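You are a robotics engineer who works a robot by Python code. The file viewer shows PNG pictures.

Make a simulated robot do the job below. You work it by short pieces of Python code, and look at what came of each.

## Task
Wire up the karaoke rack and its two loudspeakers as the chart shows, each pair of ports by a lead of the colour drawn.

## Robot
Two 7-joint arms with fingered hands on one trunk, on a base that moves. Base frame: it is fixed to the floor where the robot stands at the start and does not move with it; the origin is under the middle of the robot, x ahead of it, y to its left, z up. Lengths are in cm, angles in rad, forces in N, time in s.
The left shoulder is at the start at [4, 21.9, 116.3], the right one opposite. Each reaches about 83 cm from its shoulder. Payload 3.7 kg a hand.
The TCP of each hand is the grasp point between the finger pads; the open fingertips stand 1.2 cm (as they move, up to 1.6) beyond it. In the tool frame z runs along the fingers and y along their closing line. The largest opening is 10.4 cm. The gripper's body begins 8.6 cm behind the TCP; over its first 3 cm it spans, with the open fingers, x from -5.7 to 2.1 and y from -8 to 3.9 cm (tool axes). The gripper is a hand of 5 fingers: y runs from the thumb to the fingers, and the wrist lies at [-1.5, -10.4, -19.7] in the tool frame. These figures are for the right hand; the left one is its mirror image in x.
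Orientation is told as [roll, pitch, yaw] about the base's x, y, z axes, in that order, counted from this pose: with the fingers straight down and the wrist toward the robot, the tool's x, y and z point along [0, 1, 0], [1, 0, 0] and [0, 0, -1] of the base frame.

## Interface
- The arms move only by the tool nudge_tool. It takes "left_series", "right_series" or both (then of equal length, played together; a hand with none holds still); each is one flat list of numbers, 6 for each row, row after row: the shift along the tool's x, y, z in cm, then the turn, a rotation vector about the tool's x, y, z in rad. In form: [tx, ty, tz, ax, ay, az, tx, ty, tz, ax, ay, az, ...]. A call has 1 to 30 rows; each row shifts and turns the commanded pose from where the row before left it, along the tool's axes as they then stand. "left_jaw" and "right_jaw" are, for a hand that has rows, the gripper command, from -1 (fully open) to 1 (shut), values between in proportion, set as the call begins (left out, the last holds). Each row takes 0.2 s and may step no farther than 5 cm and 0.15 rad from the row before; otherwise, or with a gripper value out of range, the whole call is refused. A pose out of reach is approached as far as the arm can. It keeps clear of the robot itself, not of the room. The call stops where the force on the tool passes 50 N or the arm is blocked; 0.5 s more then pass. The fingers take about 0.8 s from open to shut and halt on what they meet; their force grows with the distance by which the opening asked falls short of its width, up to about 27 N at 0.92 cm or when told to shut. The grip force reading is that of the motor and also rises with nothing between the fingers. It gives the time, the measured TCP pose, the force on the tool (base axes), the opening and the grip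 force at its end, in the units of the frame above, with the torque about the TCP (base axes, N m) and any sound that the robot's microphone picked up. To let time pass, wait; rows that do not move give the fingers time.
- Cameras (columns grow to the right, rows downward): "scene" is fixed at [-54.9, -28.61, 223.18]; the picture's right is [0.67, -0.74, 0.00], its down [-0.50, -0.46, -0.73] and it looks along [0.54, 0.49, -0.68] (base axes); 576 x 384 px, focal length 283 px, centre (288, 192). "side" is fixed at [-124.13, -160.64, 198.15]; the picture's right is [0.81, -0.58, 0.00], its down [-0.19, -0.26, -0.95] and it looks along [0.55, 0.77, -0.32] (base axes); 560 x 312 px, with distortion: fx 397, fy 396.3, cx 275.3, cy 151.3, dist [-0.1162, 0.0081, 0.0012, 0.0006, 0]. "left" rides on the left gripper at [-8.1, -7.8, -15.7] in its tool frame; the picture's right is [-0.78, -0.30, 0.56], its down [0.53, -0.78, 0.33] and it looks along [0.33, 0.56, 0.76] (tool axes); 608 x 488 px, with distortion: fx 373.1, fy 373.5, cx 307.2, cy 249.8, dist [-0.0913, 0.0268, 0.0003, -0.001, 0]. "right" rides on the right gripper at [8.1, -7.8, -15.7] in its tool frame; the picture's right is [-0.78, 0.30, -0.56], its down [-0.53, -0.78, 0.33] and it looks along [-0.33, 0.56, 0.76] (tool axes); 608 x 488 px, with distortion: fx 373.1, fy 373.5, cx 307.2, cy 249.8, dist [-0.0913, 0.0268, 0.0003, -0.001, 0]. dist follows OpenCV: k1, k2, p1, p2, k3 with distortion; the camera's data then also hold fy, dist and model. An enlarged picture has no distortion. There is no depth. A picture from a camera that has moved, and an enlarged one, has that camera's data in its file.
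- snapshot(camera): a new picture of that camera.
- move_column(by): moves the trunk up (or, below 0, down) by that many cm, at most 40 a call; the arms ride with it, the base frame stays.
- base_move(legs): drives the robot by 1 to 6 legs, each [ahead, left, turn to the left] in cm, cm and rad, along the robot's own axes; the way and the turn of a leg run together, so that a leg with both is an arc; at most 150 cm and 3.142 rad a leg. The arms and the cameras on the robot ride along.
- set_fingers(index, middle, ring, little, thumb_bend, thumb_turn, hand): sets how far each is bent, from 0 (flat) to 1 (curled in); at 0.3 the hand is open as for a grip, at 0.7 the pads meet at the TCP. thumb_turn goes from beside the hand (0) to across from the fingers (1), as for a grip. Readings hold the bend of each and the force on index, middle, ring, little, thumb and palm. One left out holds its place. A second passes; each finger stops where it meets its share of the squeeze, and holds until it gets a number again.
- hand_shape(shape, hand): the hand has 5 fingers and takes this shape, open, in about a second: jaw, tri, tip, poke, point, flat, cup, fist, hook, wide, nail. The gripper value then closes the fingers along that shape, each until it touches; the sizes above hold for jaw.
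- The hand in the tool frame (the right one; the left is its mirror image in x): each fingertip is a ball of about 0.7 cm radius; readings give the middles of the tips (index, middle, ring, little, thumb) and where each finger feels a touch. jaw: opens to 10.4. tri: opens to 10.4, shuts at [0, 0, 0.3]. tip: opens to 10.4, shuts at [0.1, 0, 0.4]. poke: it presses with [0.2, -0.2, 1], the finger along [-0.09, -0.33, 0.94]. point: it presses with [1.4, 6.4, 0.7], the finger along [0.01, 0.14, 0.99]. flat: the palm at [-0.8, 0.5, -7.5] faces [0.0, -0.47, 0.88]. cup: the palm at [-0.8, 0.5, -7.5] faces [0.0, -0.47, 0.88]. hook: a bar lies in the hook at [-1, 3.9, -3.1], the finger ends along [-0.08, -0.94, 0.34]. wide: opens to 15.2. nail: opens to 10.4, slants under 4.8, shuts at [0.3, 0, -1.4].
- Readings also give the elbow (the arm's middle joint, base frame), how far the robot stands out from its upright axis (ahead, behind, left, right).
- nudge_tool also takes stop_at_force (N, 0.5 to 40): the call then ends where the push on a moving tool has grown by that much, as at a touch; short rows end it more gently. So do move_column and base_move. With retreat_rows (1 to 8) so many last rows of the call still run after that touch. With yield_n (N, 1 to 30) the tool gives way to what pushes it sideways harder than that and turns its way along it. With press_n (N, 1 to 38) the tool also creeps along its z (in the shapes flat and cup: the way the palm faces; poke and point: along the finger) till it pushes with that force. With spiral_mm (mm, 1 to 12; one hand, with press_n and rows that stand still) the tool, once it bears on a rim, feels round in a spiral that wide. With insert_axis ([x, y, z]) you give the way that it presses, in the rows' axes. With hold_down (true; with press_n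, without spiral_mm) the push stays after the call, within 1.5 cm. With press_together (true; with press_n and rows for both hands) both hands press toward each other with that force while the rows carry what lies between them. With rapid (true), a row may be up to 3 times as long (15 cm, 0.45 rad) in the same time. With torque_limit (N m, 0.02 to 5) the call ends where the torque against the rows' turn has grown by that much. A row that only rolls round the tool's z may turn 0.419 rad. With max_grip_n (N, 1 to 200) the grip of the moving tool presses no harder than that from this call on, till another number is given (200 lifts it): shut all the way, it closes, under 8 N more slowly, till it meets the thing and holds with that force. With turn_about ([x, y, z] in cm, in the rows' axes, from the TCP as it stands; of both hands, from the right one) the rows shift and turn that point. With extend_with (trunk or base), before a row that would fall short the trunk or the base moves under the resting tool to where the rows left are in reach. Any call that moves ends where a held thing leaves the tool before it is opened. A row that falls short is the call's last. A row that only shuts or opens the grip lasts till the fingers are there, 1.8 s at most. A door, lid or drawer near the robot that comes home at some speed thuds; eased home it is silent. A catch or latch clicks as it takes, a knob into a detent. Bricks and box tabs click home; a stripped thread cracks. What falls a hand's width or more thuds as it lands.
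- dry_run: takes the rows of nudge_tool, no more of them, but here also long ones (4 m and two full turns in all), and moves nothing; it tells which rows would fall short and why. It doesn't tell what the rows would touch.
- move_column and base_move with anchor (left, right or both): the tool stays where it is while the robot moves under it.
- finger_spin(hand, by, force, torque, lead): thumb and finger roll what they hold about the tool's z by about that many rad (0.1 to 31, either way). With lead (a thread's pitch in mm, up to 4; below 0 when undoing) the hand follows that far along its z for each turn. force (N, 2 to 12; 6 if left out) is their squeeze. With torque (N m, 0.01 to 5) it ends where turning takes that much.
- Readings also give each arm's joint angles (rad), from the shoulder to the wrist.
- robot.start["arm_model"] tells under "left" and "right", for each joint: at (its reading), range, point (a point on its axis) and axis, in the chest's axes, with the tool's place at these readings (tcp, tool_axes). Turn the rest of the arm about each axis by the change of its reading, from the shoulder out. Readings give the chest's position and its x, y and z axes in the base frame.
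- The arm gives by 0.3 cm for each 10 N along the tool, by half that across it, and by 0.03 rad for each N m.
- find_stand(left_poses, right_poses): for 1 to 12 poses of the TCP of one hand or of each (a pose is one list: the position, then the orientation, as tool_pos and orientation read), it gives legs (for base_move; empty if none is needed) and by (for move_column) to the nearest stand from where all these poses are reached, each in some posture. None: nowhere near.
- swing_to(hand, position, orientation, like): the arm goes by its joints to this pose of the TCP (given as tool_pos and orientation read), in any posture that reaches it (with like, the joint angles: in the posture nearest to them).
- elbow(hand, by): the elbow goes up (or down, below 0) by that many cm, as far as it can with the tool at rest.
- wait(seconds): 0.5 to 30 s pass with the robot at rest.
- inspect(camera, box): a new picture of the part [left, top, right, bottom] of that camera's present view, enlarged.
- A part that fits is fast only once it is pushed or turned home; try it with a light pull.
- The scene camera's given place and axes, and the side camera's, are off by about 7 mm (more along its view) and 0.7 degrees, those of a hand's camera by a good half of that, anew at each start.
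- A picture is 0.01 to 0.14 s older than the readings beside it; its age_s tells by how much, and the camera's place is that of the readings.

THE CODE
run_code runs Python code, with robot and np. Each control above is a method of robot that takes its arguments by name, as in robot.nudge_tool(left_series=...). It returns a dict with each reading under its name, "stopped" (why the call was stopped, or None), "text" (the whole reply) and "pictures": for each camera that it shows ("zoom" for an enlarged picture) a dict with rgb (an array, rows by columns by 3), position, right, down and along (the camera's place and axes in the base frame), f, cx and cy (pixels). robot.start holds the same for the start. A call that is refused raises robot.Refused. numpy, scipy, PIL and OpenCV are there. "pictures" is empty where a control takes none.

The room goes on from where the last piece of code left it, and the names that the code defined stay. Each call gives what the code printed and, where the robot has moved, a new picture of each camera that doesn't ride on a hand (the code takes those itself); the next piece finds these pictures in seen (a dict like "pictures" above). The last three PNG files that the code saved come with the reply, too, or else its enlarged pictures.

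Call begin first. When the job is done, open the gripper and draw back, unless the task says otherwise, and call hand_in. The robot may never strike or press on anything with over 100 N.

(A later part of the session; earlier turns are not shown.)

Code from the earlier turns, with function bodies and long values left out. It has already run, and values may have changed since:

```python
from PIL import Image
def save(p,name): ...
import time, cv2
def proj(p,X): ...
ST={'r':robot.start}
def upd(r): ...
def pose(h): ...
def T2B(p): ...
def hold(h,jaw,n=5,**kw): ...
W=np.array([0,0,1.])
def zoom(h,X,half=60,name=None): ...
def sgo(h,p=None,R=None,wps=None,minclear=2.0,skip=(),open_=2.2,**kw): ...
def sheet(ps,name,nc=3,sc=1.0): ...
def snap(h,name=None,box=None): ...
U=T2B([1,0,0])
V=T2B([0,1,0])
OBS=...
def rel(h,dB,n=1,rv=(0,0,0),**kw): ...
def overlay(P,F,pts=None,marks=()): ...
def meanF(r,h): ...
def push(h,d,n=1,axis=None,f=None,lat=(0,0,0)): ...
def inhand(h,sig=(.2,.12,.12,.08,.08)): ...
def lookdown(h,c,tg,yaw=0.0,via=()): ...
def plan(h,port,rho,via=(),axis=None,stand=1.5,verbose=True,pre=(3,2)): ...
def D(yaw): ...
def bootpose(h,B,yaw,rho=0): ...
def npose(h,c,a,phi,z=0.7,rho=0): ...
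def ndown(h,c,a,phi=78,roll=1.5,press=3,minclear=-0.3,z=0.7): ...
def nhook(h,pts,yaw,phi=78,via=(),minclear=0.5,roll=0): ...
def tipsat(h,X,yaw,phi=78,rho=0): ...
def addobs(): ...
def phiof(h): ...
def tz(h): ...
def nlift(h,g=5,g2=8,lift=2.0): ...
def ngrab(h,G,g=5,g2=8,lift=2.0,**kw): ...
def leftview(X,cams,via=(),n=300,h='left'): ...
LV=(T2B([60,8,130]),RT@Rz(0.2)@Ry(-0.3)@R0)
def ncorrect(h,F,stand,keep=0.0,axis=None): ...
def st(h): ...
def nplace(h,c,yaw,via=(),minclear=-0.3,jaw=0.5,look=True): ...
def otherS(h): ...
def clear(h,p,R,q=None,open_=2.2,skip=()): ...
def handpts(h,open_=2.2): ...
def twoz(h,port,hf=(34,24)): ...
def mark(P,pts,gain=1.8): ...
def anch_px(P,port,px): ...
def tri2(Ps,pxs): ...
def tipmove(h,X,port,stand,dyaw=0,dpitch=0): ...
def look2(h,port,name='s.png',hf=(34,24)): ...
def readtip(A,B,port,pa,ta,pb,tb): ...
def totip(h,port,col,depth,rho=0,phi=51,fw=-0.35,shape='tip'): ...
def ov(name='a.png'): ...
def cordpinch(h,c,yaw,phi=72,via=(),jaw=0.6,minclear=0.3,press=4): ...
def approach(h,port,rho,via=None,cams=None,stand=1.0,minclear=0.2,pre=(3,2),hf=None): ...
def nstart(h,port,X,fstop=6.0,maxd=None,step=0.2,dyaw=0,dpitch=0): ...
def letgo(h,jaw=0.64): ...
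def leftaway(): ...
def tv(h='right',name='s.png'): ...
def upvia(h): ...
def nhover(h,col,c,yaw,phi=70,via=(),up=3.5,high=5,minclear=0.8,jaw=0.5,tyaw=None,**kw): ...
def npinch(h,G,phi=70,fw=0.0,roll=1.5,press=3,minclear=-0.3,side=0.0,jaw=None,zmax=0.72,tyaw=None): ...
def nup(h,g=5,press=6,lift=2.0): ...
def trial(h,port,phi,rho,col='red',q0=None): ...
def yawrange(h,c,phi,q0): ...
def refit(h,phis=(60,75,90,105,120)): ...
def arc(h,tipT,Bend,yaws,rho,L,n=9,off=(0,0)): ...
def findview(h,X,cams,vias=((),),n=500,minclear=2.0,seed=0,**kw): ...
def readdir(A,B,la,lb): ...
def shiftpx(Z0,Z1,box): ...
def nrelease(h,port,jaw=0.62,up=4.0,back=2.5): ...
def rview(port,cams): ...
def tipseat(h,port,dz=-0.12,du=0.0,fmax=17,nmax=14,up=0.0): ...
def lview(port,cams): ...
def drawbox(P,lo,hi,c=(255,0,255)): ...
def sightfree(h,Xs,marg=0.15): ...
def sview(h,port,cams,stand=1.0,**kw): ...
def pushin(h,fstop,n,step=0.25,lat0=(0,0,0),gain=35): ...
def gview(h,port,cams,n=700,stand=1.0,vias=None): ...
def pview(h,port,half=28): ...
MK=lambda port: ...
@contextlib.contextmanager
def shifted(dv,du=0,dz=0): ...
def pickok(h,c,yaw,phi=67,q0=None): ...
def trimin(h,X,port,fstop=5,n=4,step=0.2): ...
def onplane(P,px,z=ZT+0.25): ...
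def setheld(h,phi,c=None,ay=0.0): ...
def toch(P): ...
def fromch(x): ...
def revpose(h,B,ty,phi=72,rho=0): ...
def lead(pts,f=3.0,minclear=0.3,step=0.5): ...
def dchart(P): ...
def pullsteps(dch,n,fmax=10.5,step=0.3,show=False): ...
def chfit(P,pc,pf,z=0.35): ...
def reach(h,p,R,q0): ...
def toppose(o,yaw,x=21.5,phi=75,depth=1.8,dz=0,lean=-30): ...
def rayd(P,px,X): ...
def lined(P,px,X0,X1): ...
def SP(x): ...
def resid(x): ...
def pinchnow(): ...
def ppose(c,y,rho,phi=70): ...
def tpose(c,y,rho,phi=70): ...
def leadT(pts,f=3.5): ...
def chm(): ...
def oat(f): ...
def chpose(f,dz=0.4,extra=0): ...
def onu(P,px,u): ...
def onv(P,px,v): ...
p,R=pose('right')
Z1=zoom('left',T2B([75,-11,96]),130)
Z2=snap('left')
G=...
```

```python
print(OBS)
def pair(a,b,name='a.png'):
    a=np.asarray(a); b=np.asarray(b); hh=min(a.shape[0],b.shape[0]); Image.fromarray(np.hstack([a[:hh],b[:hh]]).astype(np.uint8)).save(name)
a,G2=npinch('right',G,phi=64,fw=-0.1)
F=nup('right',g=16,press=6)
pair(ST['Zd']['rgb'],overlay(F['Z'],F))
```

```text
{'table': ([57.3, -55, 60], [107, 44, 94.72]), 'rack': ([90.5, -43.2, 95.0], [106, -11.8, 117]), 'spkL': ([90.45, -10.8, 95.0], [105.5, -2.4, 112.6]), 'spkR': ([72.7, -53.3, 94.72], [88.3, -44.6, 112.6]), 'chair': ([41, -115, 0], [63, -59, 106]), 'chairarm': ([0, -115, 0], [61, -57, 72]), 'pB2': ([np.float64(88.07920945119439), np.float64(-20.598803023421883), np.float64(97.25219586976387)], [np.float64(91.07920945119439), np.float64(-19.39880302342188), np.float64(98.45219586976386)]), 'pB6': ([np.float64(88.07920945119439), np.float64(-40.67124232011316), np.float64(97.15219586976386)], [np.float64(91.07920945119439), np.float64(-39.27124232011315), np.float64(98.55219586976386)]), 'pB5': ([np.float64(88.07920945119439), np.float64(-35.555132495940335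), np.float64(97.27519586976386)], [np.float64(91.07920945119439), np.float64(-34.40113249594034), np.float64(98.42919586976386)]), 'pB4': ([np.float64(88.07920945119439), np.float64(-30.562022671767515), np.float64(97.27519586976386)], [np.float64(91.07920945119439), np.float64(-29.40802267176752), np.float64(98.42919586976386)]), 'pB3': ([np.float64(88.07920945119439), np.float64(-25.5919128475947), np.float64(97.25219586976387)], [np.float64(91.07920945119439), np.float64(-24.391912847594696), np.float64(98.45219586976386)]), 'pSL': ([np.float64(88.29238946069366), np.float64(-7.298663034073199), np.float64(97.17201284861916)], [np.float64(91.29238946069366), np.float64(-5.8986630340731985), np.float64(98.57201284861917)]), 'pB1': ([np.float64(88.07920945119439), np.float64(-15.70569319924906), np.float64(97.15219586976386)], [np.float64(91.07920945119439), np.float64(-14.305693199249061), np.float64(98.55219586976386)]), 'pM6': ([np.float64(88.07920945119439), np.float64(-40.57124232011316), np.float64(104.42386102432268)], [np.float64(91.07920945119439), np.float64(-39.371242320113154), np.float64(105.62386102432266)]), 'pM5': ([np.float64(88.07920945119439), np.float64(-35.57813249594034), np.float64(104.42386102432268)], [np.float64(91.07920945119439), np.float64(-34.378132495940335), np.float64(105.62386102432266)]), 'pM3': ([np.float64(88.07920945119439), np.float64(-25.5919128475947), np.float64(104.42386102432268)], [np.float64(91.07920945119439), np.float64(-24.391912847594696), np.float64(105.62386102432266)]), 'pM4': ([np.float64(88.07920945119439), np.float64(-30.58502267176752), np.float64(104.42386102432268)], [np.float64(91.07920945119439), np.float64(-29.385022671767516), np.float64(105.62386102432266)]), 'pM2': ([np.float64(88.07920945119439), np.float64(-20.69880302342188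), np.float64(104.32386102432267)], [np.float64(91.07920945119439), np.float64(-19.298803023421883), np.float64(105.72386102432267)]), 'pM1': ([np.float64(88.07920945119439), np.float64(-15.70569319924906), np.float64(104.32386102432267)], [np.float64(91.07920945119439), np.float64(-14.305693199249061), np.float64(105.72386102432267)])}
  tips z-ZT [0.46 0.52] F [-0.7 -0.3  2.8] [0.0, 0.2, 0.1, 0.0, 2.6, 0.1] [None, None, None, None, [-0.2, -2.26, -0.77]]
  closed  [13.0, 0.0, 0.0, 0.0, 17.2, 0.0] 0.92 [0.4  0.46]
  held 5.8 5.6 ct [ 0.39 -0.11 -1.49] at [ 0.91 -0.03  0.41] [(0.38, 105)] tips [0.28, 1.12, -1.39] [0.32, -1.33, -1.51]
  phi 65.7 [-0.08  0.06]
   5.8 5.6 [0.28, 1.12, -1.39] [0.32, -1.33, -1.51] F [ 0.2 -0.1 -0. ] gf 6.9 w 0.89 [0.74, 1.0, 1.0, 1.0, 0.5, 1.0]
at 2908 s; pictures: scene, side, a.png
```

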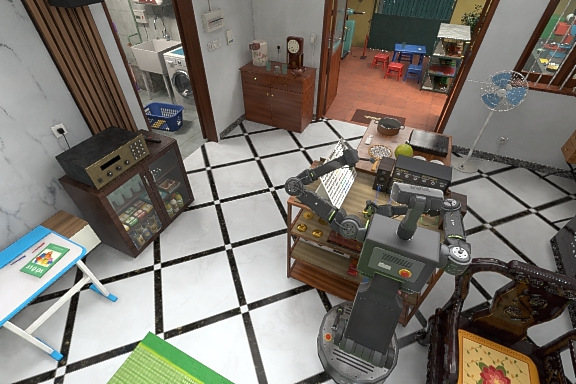

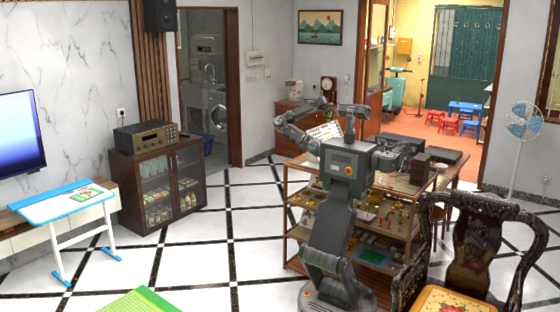

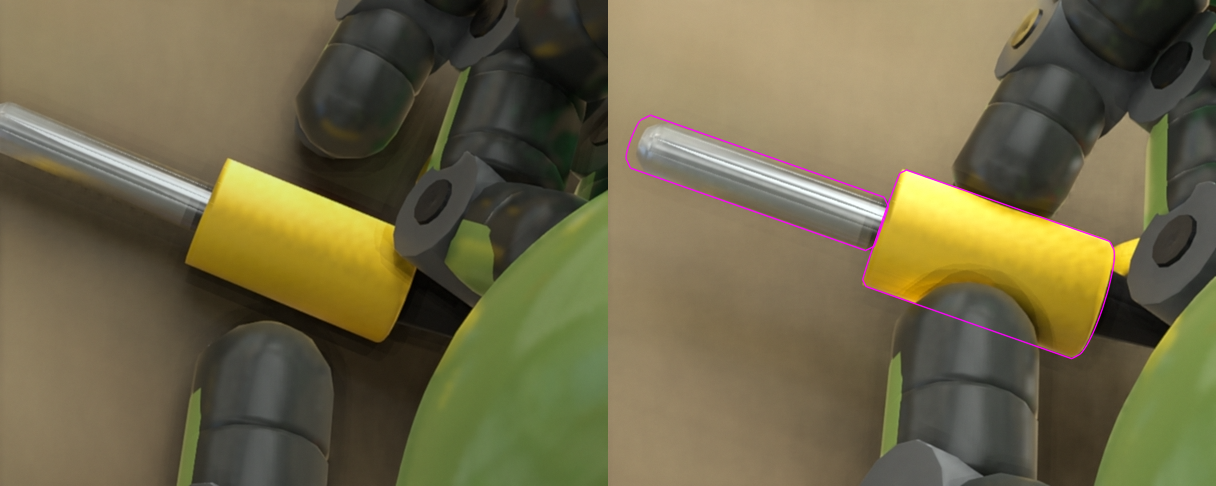

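```python
OBS['rack']=([91.0,-43.2,95.0],[106,-11.8,117])
via=[bootpose('right',(64.5,-14,99.5),90,0),bootpose('right',(64,-22,102),70,0),bootpose('right',(66,-28,109),40,0),bootpose('right',(73,-34,115),5,0)]
wps,c=plan('right','T5',0,via=via,stand=1.1)
sgo('right',wps=via[:2],minclear=0.5,skip=('tips',),open_=1.3,step=1.0,astep=0.06); P1=snap('right'); st('right')
sgo('right',wps=via[2:],minclear=0.5,skip=('tips',),open_=1.3,step=1.0,astep=0.06); upd(robot.wait(seconds=0.5)); st('right')
Pl=lookdown('left',[62,-2,135.],[78,-14,100],0.1)
pair(P1['rgb'],Pl['rgb'])
```

```text
check right clear (0.6, 'rack', 'hand', 9) margin 0.29 err 0.00 q [ 1.88  0.05 -2.02  0.95 -1.78  1.69 -0.58]
right t=2912.7 stop: None uvz [ 64.96 -19.69 100.51] F(uvz) [ 0.3  -0.72 -0.1 ] w 0.9 gf 7.7 q [ 1.66  0.3  -1.83  2.21 -2.38  1.55 -0.59]
   5.8 5.4 [0.28, 1.12, -1.39] [0.43, -1.29, -1.58] F [ 0.3 -0.7 -0.1] gf 7.7 w 0.9 [0.74, 1.0, 1.0, 1.0, 0.5, 1.0]
right t=2918.1 stop: None uvz [ 75.23 -33.97 113.25] F(uvz) [ 0.12 -0.98  0.2 ] w 0.92 gf 7.1 q [ 2.15  0.25 -2.01  1.74 -1.58  1.77 -0.15]
   5.4 5.1 [0.28, 1.12, -1.39] [0.3, -1.32, -1.52] F [ 0.4  0.1 -0.2] gf 7.5 w 0.92 [0.74, 1.0, 1.0, 1.0, 0.5, 1.0]
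at 2922 s; pictures: scene, side, a.png
```

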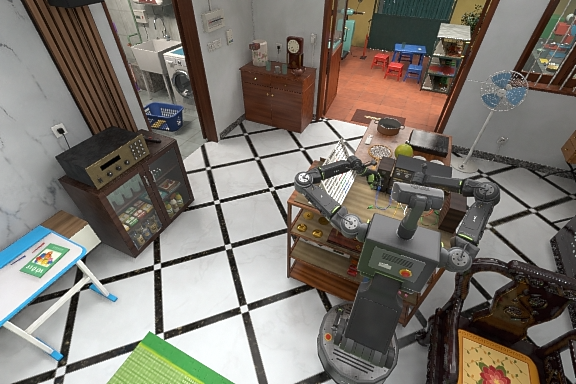

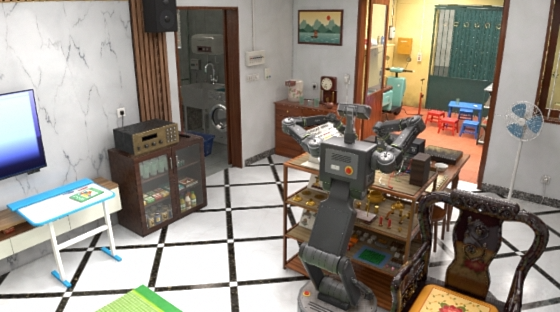

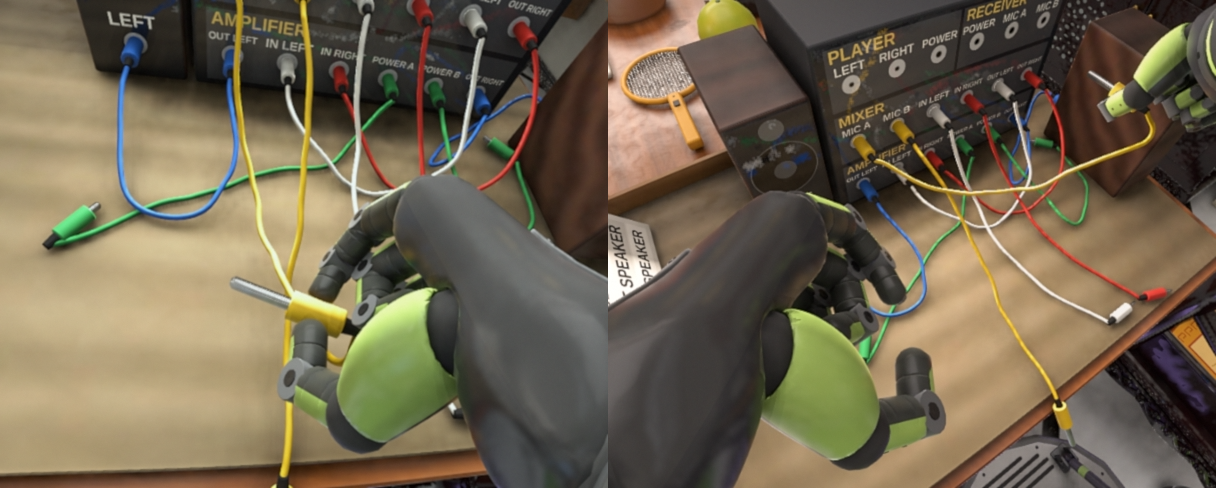

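```python
F=inhand('right',sig=(.1,.08,.08,.05,.05))
wps,c=plan('right','T5',0,stand=1.1)
sgo('right',wps=wps,minclear=0.2,skip=('tips',),open_=1.3,step=1.0); upd(robot.wait(seconds=0.5))
ok=sview('left','T5',[[80,-8,122],[78,-10,122],[82,-6,124],[80,-14,124],[76,-8,120]],n=1000)
A,B=look2('right','T5',hf=(40,26))
```

```text
held 5.3 5.1 ct [ 0.37 -0.08 -1.41] at [ 0.92 -0.04  0.39] [(0.42, 99)] tips [0.28, 1.12, -1.39] [0.3, -1.32, -1.52]
check right clear (0.6, 'rack', 'hand', 9) margin 0.28 err 0.00 q [ 1.87  0.03 -2.02  0.92 -1.76  1.7  -0.6 ]
right t=2924.7 stop: None uvz [ 85.88 -35.15 110.95] F(uvz) [ 0.02  0.41 -0.1 ] w 0.92 gf 7.0 q [ 1.99  0.11 -2.08  1.2  -1.66  1.71 -0.44]
  candidates 125
  cam [ 79.31  -5.61 124.82] tcp [ 80.82 -14.58 108.14]
T5 T5
at 2927 s; pictures: scene, side, s.png
```

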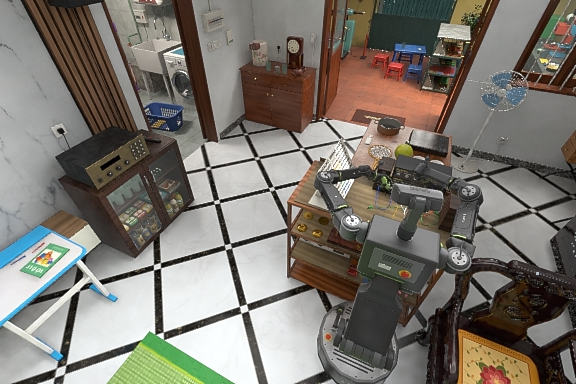

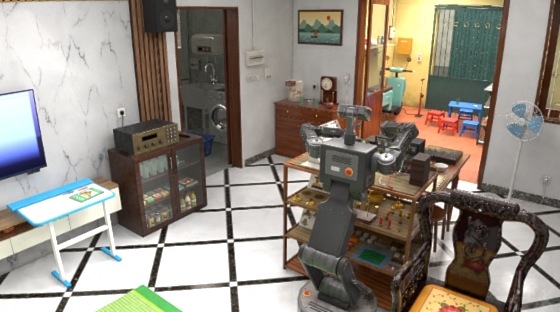

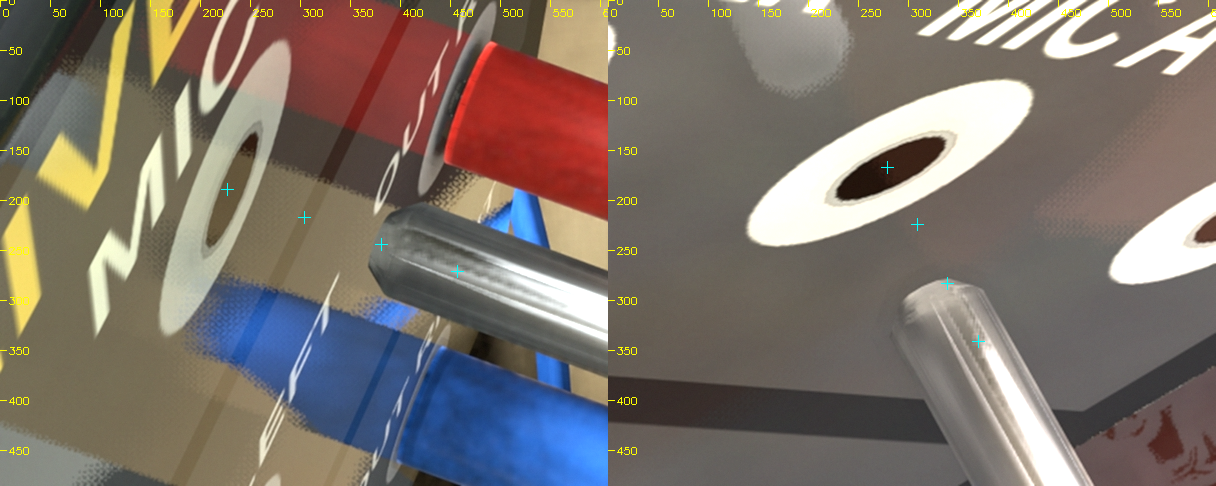

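```python
X=readtip(A,B,'T5',(232,189),(378,243),(283,168),(324,292))
y,pt=readdir(A,B,[(600,319),(378,243)],[(428,485),(326,297)])
```

```text
tip-port [-0.94 -0.07 -0.16] [0.009, 0.009] pinch->tip yaw -2.8 pitch -3.0
  dir yaw 0.3 pitch -0.9 (planes 42 deg apart)
at 2927 s; pictures: none, as the robot has not moved
```

```python
r=tipmove('right',X,'T5',0.5,0.5,1.5)
A,B=look2('right','T5',hf=(40,26))
```

```text
T5 T5
at 2929 s; pictures: scene, side, s.png
```

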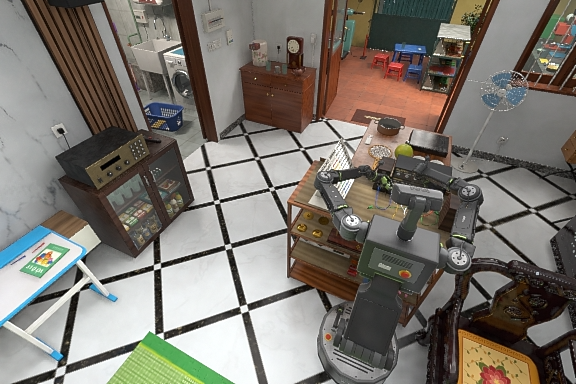

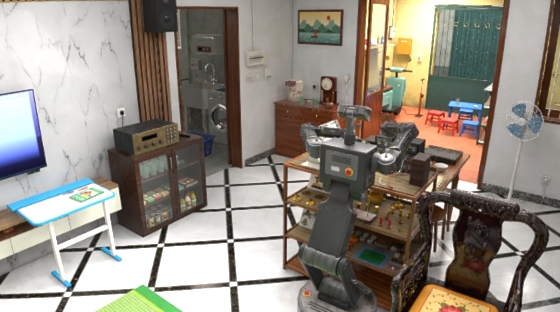

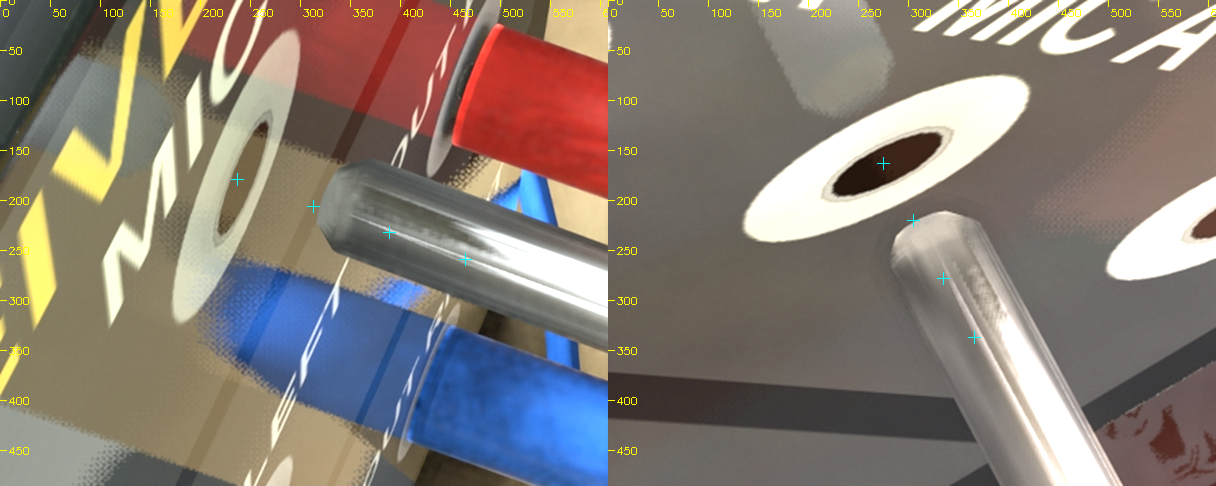

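```python
X=readtip(A,B,'T5',(242,177),(328,199),(279,163),(321,224))
r=trimin('right',X,'T5',fstop=5,n=6,step=0.25)
A,B=look2('right','T5',hf=(60,40))
```

```text
tip-port [-0.56 -0.03  0.05] [0.004, 0.004] pinch->tip yaw -2.5 pitch -1.7
  trim [ 0.    0.03 -0.05] 0.56
  push 0.44  uvz [ 86.76 -35.1  110.88] F [-0.4  0.2 -0.2] T [-0.01  0.01 -0.04] fing 5.4 5.1  
  push 0.25  uvz [ 87.15 -35.08 110.9 ] F [ 0.   0.3 -0.4] T [-0.   -0.01  0.01] fing 5.3 5.1  
  push 0.25  uvz [ 87.44 -35.09 110.98] F [ 0.  -0.  -0.1] T [0.02 0.02 0.03] fing 5.4 5.2  
  push 0.25  uvz [ 87.59 -35.11 110.92] F [-0.2 -0.1 -0.2] T [-0.02 -0.02 -0.01] fing 5.3 5.1  
  push 0.25  uvz [ 87.85 -35.02 110.94] F [-0.2  0.4  0. ] T [ 0.06  0.   -0.02] fing 5.4 5.0  
  push 0.25  uvz [ 88.09 -35.15 110.98] F [-1.9  0.2 -0. ] T [-0.02 -0.1  -0.02] fing 5.8 5.6  
  push 0.25  uvz [ 88.44 -35.1  111.06] F [-4.2 -0.8 -0.2] T [ 0.01 -0.03 -0.02] fing 14.6 13.5  
   14.6 13.5 [0.31, 0.99, -1.33] [0.26, -1.28, -1.59] F [-4.2 -0.8 -0.2] gf 16.3 w 0.69 [0.75, 1.0, 1.0, 1.0, 0.5, 1.0]
None T5
at 2937 s; pictures: scene, side, s.png
```

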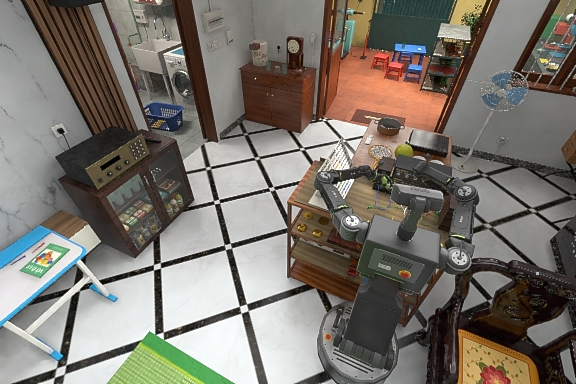

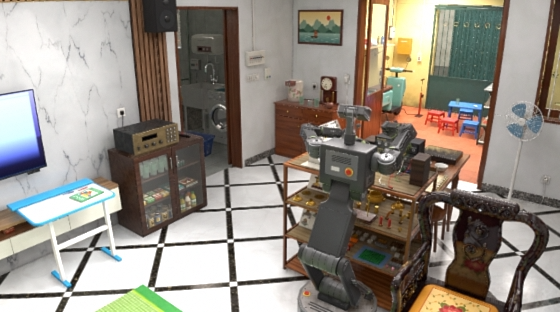

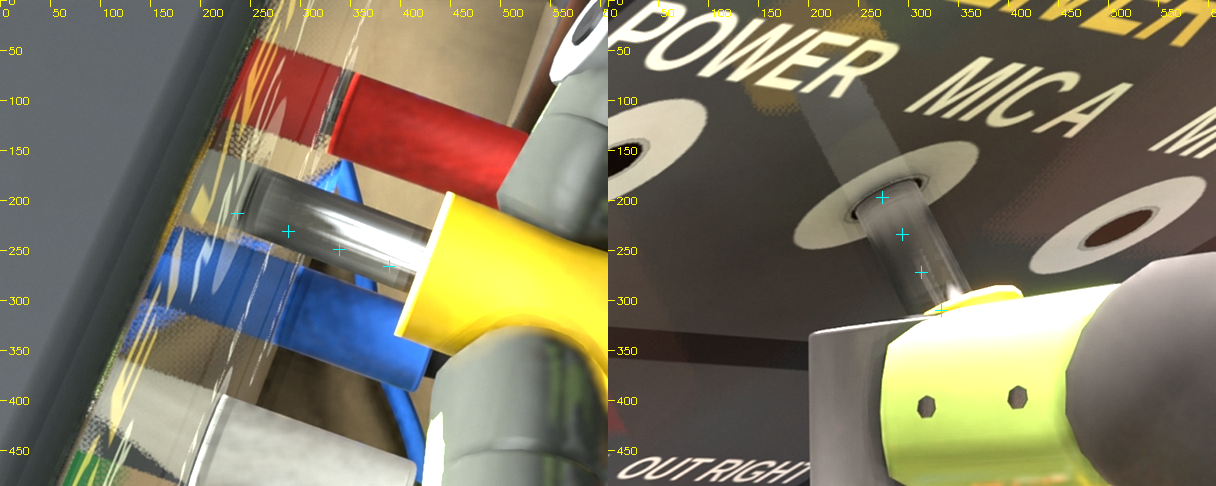

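```python
hold('right',1,n=2,max_grip_n=18)
r=pushin('right',14,10,step=0.22)
A,B=look2('right','T5',hf=(60,40))
```

```text
push 0.22  uvz [ 88.59 -35.06 110.94] F [-3.6 -0.7 -0.2] T [ 0.   -0.03 -0.06] fing 16.1 15.3  
  push 0.22  uvz [ 88.95 -35.12 111.01] F [-4.1 -1.1 -0.8] T [ 0.02 -0.05 -0.05] fing 16.5 14.8  
  push 0.22  uvz [ 88.84 -35.13 110.96] F [-5.8 -0.5 -0.8] T [ 0.04 -0.08  0.02] fing 16.5 15.7  
  push 0.22  uvz [ 89.   -35.16 110.95] F [-8.3 -0.5 -1.1] T [ 0.02 -0.14 -0.03] fing 16.9 15.9  
  push 0.22  uvz [ 89.11 -35.19 111.09] F [-10.7  -1.6  -1.1] T [ 0.03 -0.13 -0.01] fing 16.9 15.3  
  push 0.22  uvz [ 89.48 -35.13 111.06] F [-7.5 -0.9  0. ] T [ 0.01 -0.09 -0.02] fing 16.5 15.5  
  push 0.22  uvz [ 89.75 -35.16 111.01] F [-8.2 -0.7 -0.7] T [-0.   -0.11  0.  ] fing 16.2 15.8  
  push 0.22  uvz [ 89.81 -35.1  110.95] F [-7.6  0.1 -0.8] T [ 0.04 -0.11  0.03] fing 16.1 16.2  
  push 0.22  uvz [ 89.99 -35.2  110.97] F [-8.3  0.1 -0.5] T [-0.03 -0.1   0.03] fing 16.2 16.4 ['heard: snap'] 
   16.2 16.4 [0.26, 0.95, -1.36] [0.36, -1.28, -1.63] F [-8.3  0.1 -0.5] gf 18.1 w 0.7 [0.75, 1.0, 1.0, 1.0, 0.5, 1.0]
None None
at 2947 s; pictures: scene, side, s.png
```

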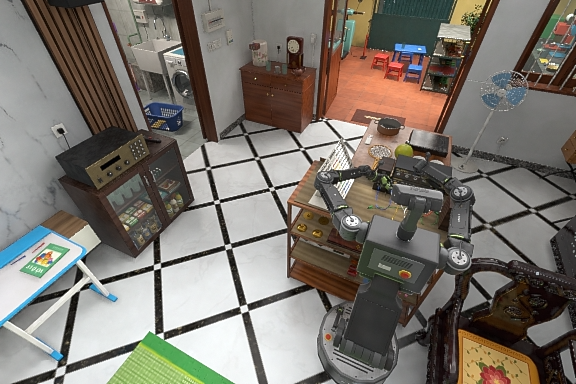

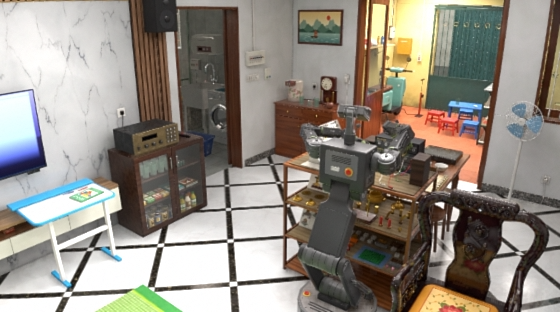

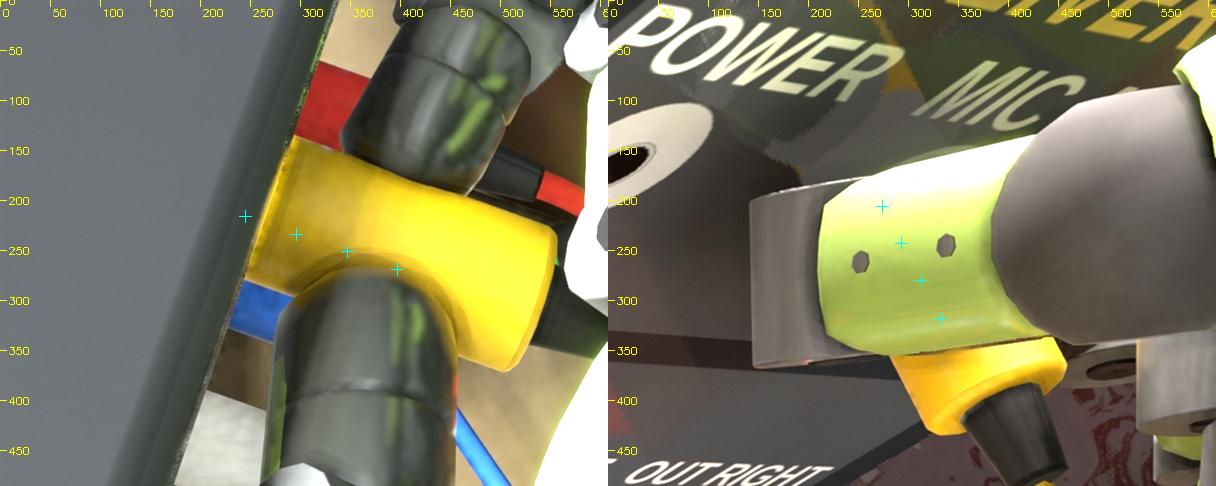

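```python
r=push('right',0.12)
nrelease('right','T5',jaw=0.55)
p,R=pose('left'); sgo('left',p+W*10+V*3-U*5,R,skip=('tips',))
Pl,Pr=ov(); save(Pl,'b.png')
```

```text
push 0.12  uvz [ 90.23 -35.11 111.03] F [-8.9 -0.6 -1.1] T [-0.01 -0.08  0.05] fing 16.2 16.1  
  pull test 2.6 N 13.9
left t=2955.5 stop: None uvz [ 75.7  -11.59 118.15] F(uvz) [ 0.49 -0.46 -0.4 ] w 2.35 gf 0.0 q [ 1.91  0.97 -1.78  1.71 -0.92  0.73 -2.23]
at 2962 s; pictures: scene, side, a.png, b.png
```

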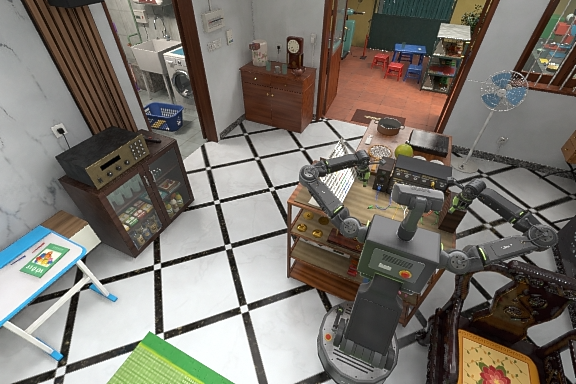

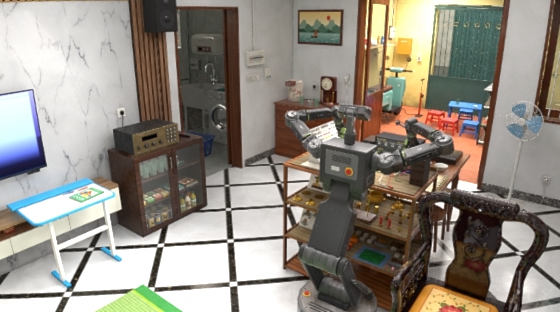

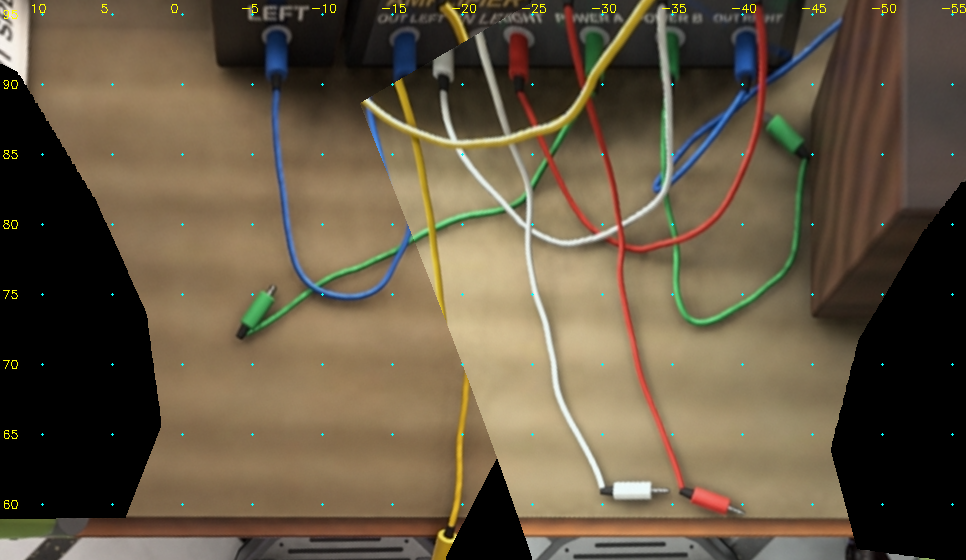

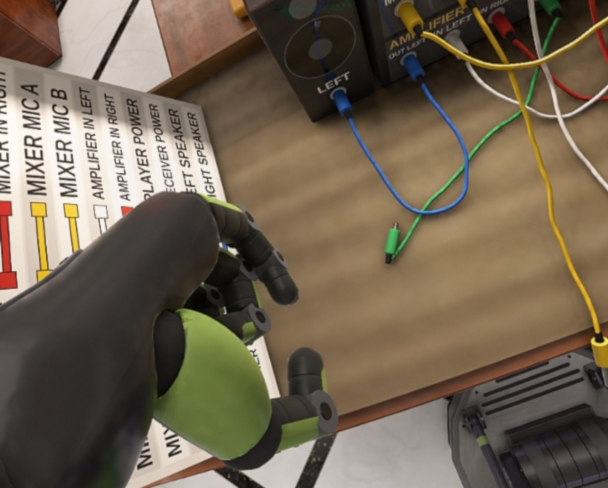

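```python
for h in ('right','left'):
    q=np.array(ST['r'][h+'_joint angles'])
    print(h,[(y,pickok(h,(61,-19.6),y,72,q)) for y in (175,160,150,20,0,-20,-160,-175)])
for h in ('right','left'):
    q=np.array(ST['r'][h+'_joint angles'])
    print(h,[(y,pickok(h,(66,-10),y,72,q)) for y in (150,120,100,-30,-60,-80)])
Pr=lookdown('right',[56,-30,125.],[62,-24,95],0.0)
Z=zoom('right',T2B([59,-19.5,95]),110); pair(Pr['rgb'],Z['rgb'])
```

```text
right [(175, (-1, -2.1)), (160, (-1, 3.0)), (150, (0.37, 7.2)), (20, (0.17, 17.2)), (0, (0.12, 17.2)), (-20, (0.1, 16.7)), (-160, (-1, 4.1)), (-175, (-1, -0.2))]
left [(175, (-1, 4.6)), (160, (-1, 5.8)), (150, (-1, 7.3)), (20, (0.27, 14.7)), (0, (0.28, 17.0)), (-20, (0.33, 18.0)), (-160, (-1, 4.4)), (-175, (-1, 4.5))]
right [(150, (0.27, 6.4)), (120, (0.54, 8.0)), (100, (0.42, 8.6)), (-30, (-1, 11.7)), (-60, (-1, 2.9)), (-80, (-1, 2.0))]
left [(150, (-1, 5.6)), (120, (-1, 2.6)), (100, (-1, -0.2)), (-30, (0.32, 12.9)), (-60, (0.2, 4.6)), (-80, (0.21, 8.0))]
at 2965 s; pictures: scene, side, a.png
```

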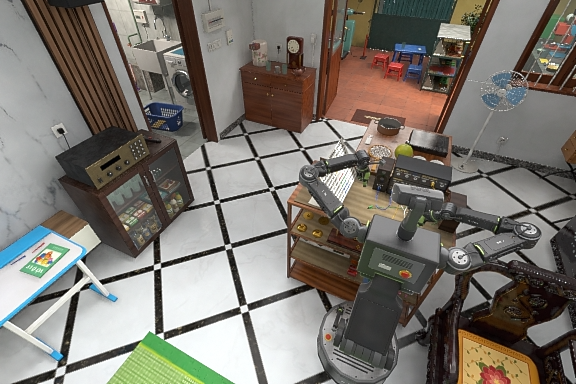

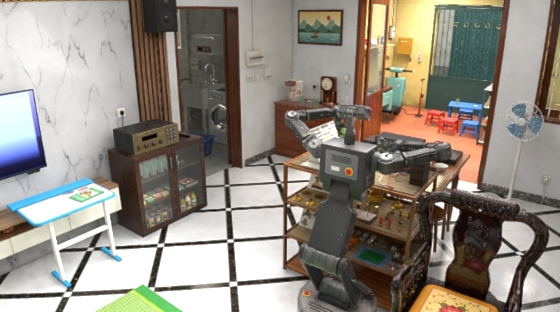

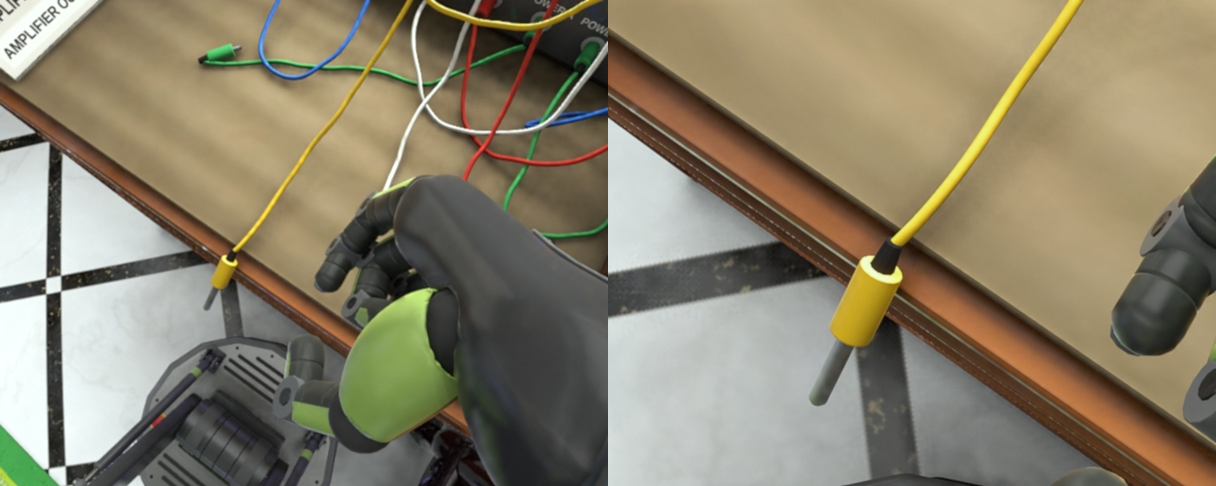

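```python
Pl=lookdown('left',[62,-3,130.],[66,-6,95],0.1)
Zl=zoom('left',T2B([60,-19.5,95]),100); Z=zoom('right',T2B([60,-19.5,95]),100)
def cordpts(P,col='yellow'):
    im=np.asarray(P['rgb']).astype(int); m=(im[...,0]>150)&(im[...,1]>110)&(im[...,2]<90)&(im[...,0]-im[...,2]>110)
    return m
ml=cordpts(Zl); mr=cordpts(Z)
dl=cv2.distanceTransform(ml.astype(np.uint8),cv2.DIST_L2,3); dr=cv2.distanceTransform(mr.astype(np.uint8),cv2.DIST_L2,3)
for u in (59,60,61,62,63,64,66):
    best=(0,)
    for v in np.arange(-21.5,-18,0.04):
        for z in np.arange(94.6,98,0.05):
            X=T2B([u,v,z]); a=np.round(proj(Zl,X)).astype(int); b=np.round(proj(Z,X)).astype(int)
            if 0<=a[0]<608 and 0<=a[1]<dl.shape[0] and 0<=b[0]<608 and 0<=b[1]<dr.shape[0]:
                s=min(dl[a[1],a[0]],dr[b[1],b[0]])
                if s>best[0]: best=(s,round(v,2),round(z,2))
    print(u,best)
pair(Zl['rgb'],Z['rgb'])
```

```text
59 (np.float32(3.6936), np.float64(-19.3), np.float64(95.25))
60 (np.float32(2.865), np.float64(-19.38), np.float64(95.15))
61 (np.float32(2.7386), np.float64(-19.5), np.float64(95.25))
62 (np.float32(2.7386), np.float64(-19.5), np.float64(95.3))
63 (np.float32(2.3243), np.float64(-19.5), np.float64(95.3))
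64 (np.float32(2.7386), np.float64(-19.46), np.float64(95.5))
66 (np.float32(6.0179), np.float64(-19.5), np.float64(96.15))
at 2967 s; pictures: scene, side, a.png
```

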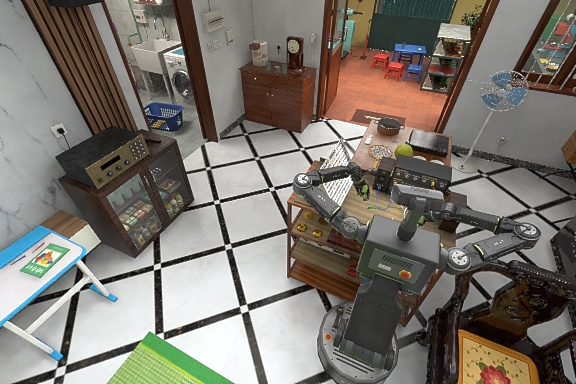

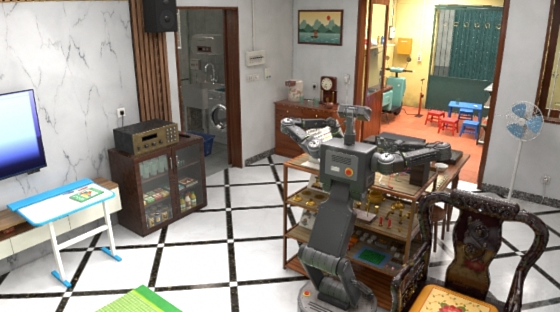

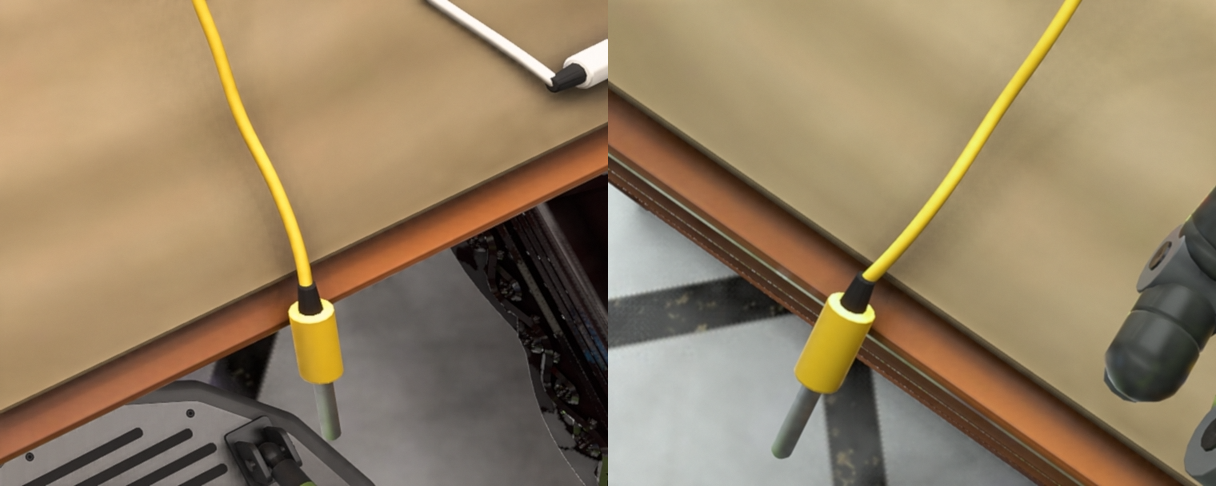

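```python
sgo('left',T2B([64,10,130]),LV[1])
Ps=cordpinch('right',(61.2,-19.5),150,phi=72,jaw=0.62)
pair(Ps[0]['rgb'],Ps[1]['rgb'])
```

```text
left t=2969.3 stop: None uvz [ 63.98  10.03 130.18] F(uvz) [-0.61  0.4   0.5 ] w 2.35 gf 0.1 q [ 2.61  1.3  -1.77  2.16 -1.7   1.58 -2.17]
check right clear (5.9, 'chair', 'arm', 56) margin 0.23 err 0.00 q [ 1.4   0.58 -1.71  1.96 -1.79  0.7  -2.66]
  down: tips z-ZT [0.51 0.56] F [0.  0.3 0.6] [0.1, 0.0, 0.1, 0.0, 0.3, 0.0]
  closed  [0.1, 0.0, 0.0, 0.0, 4.2, 0.0] 0.04 [0.49 0.56]
   0.0 0.1 [0.53, 0.22, -1.39] [0.32, -1.19, -1.49] F [-0.1  0.2 -0. ] gf 3.6 w 0.04 [0.77, 0.98, 1.0, 1.0, 0.5, 1.0]
at 2981 s; pictures: scene, side, a.png
```

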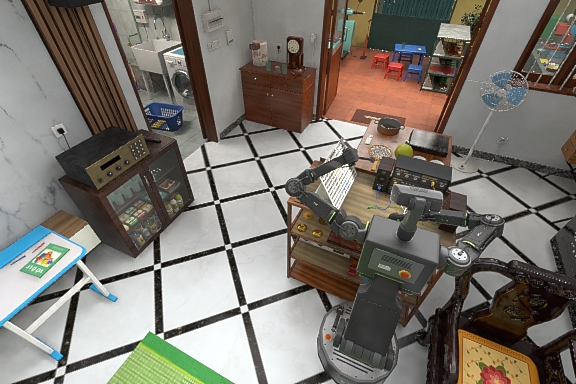

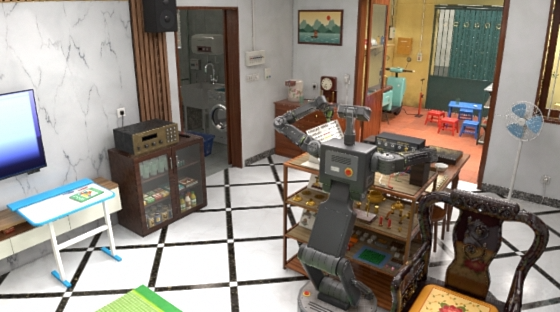

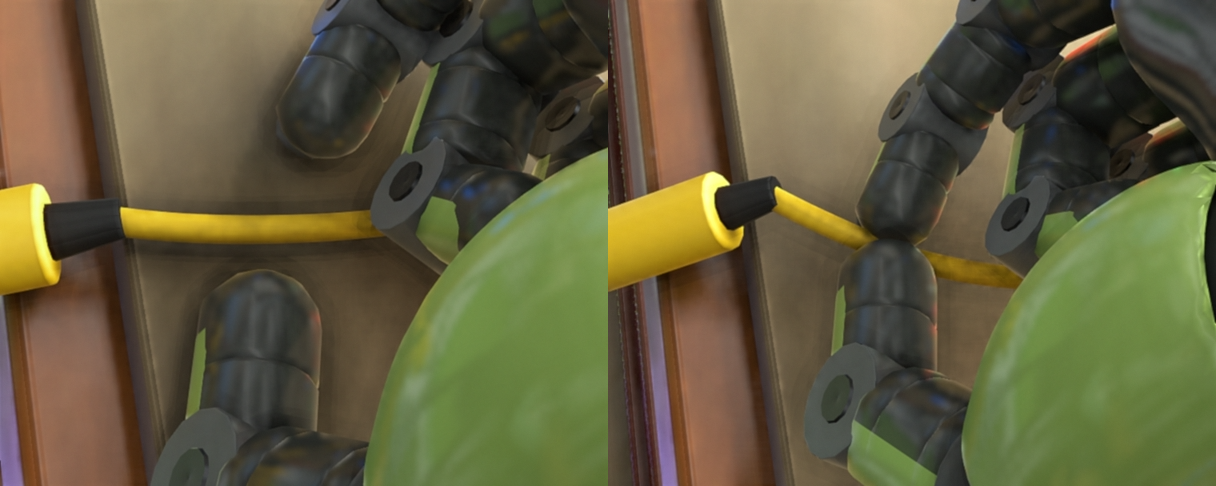

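```python
Pl=lookdown('left',[60,2,122.],[66,-4,95],0.1)
Zl=zoom('left',T2B([60,-19.5,95.5]),70); pair(Pl['rgb'],Zl['rgb']); st('right')
```

```text
0.0 0.0 [0.53, 0.22, -1.39] [0.32, -1.19, -1.49] F [-0.2 -0.4 -0.1] gf 3.5 w 0.04 [0.77, 0.98, 1.0, 1.0, 0.5, 1.0]
at 2985 s; pictures: scene, side, a.png
```

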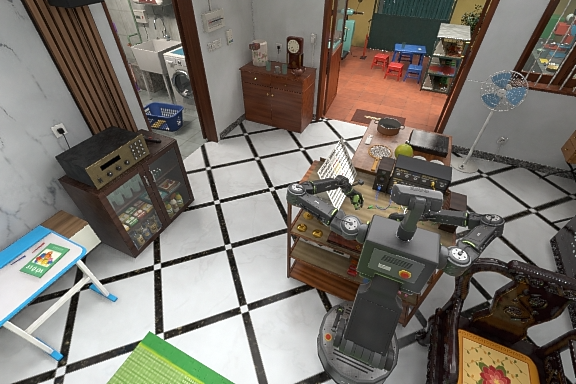

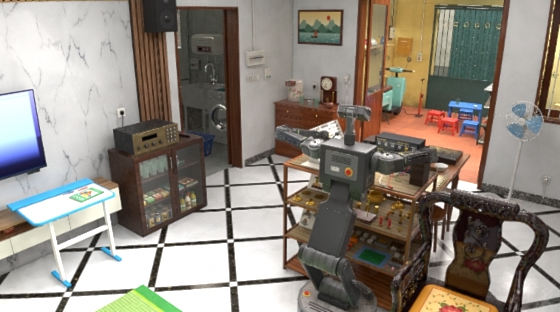

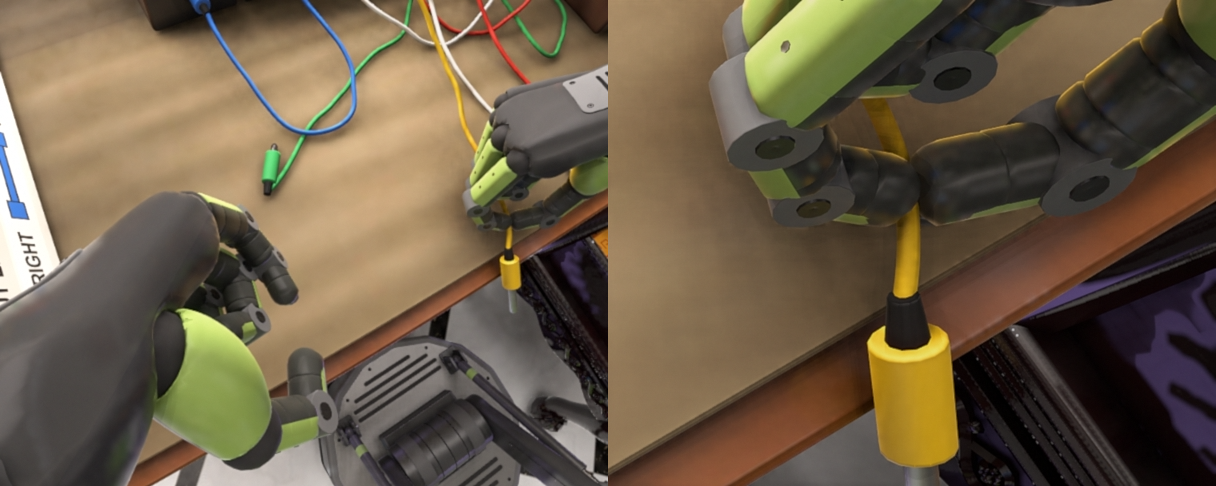

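```python
r=hold('right',0.6,n=4,max_grip_n=200)
cB=T2B([61.4,-19.6,95]); ndown('right',cB,D(150),phi=72,minclear=-0.3)
for k in range(5):
    r=upd(robot.wait(seconds=0.5))
    if meanF(r,'right')[2]>2.8: break
    rel('right',-W*0.12)
tz('right'); P=zoom('right',cB,90); Zl=zoom('left',T2B([60,-19.5,95.5]),70); pair(P['rgb'],Zl['rgb'])
```

```text
down: tips z-ZT [0.48 0.57] F [ 0.4 -0.3  1.3] [0.0, 0.0, 0.0, 0.0, 1.5, 0.0]
  tips z-ZT [0.5  0.54] F [0.3 0.7 4.2] [0.1, 0.0, 0.1, 0.0, 4.0, 0.0] [None, None, None, None, [-0.29, -2.01, -0.76]]
at 2993 s; pictures: scene, side, a.png
```

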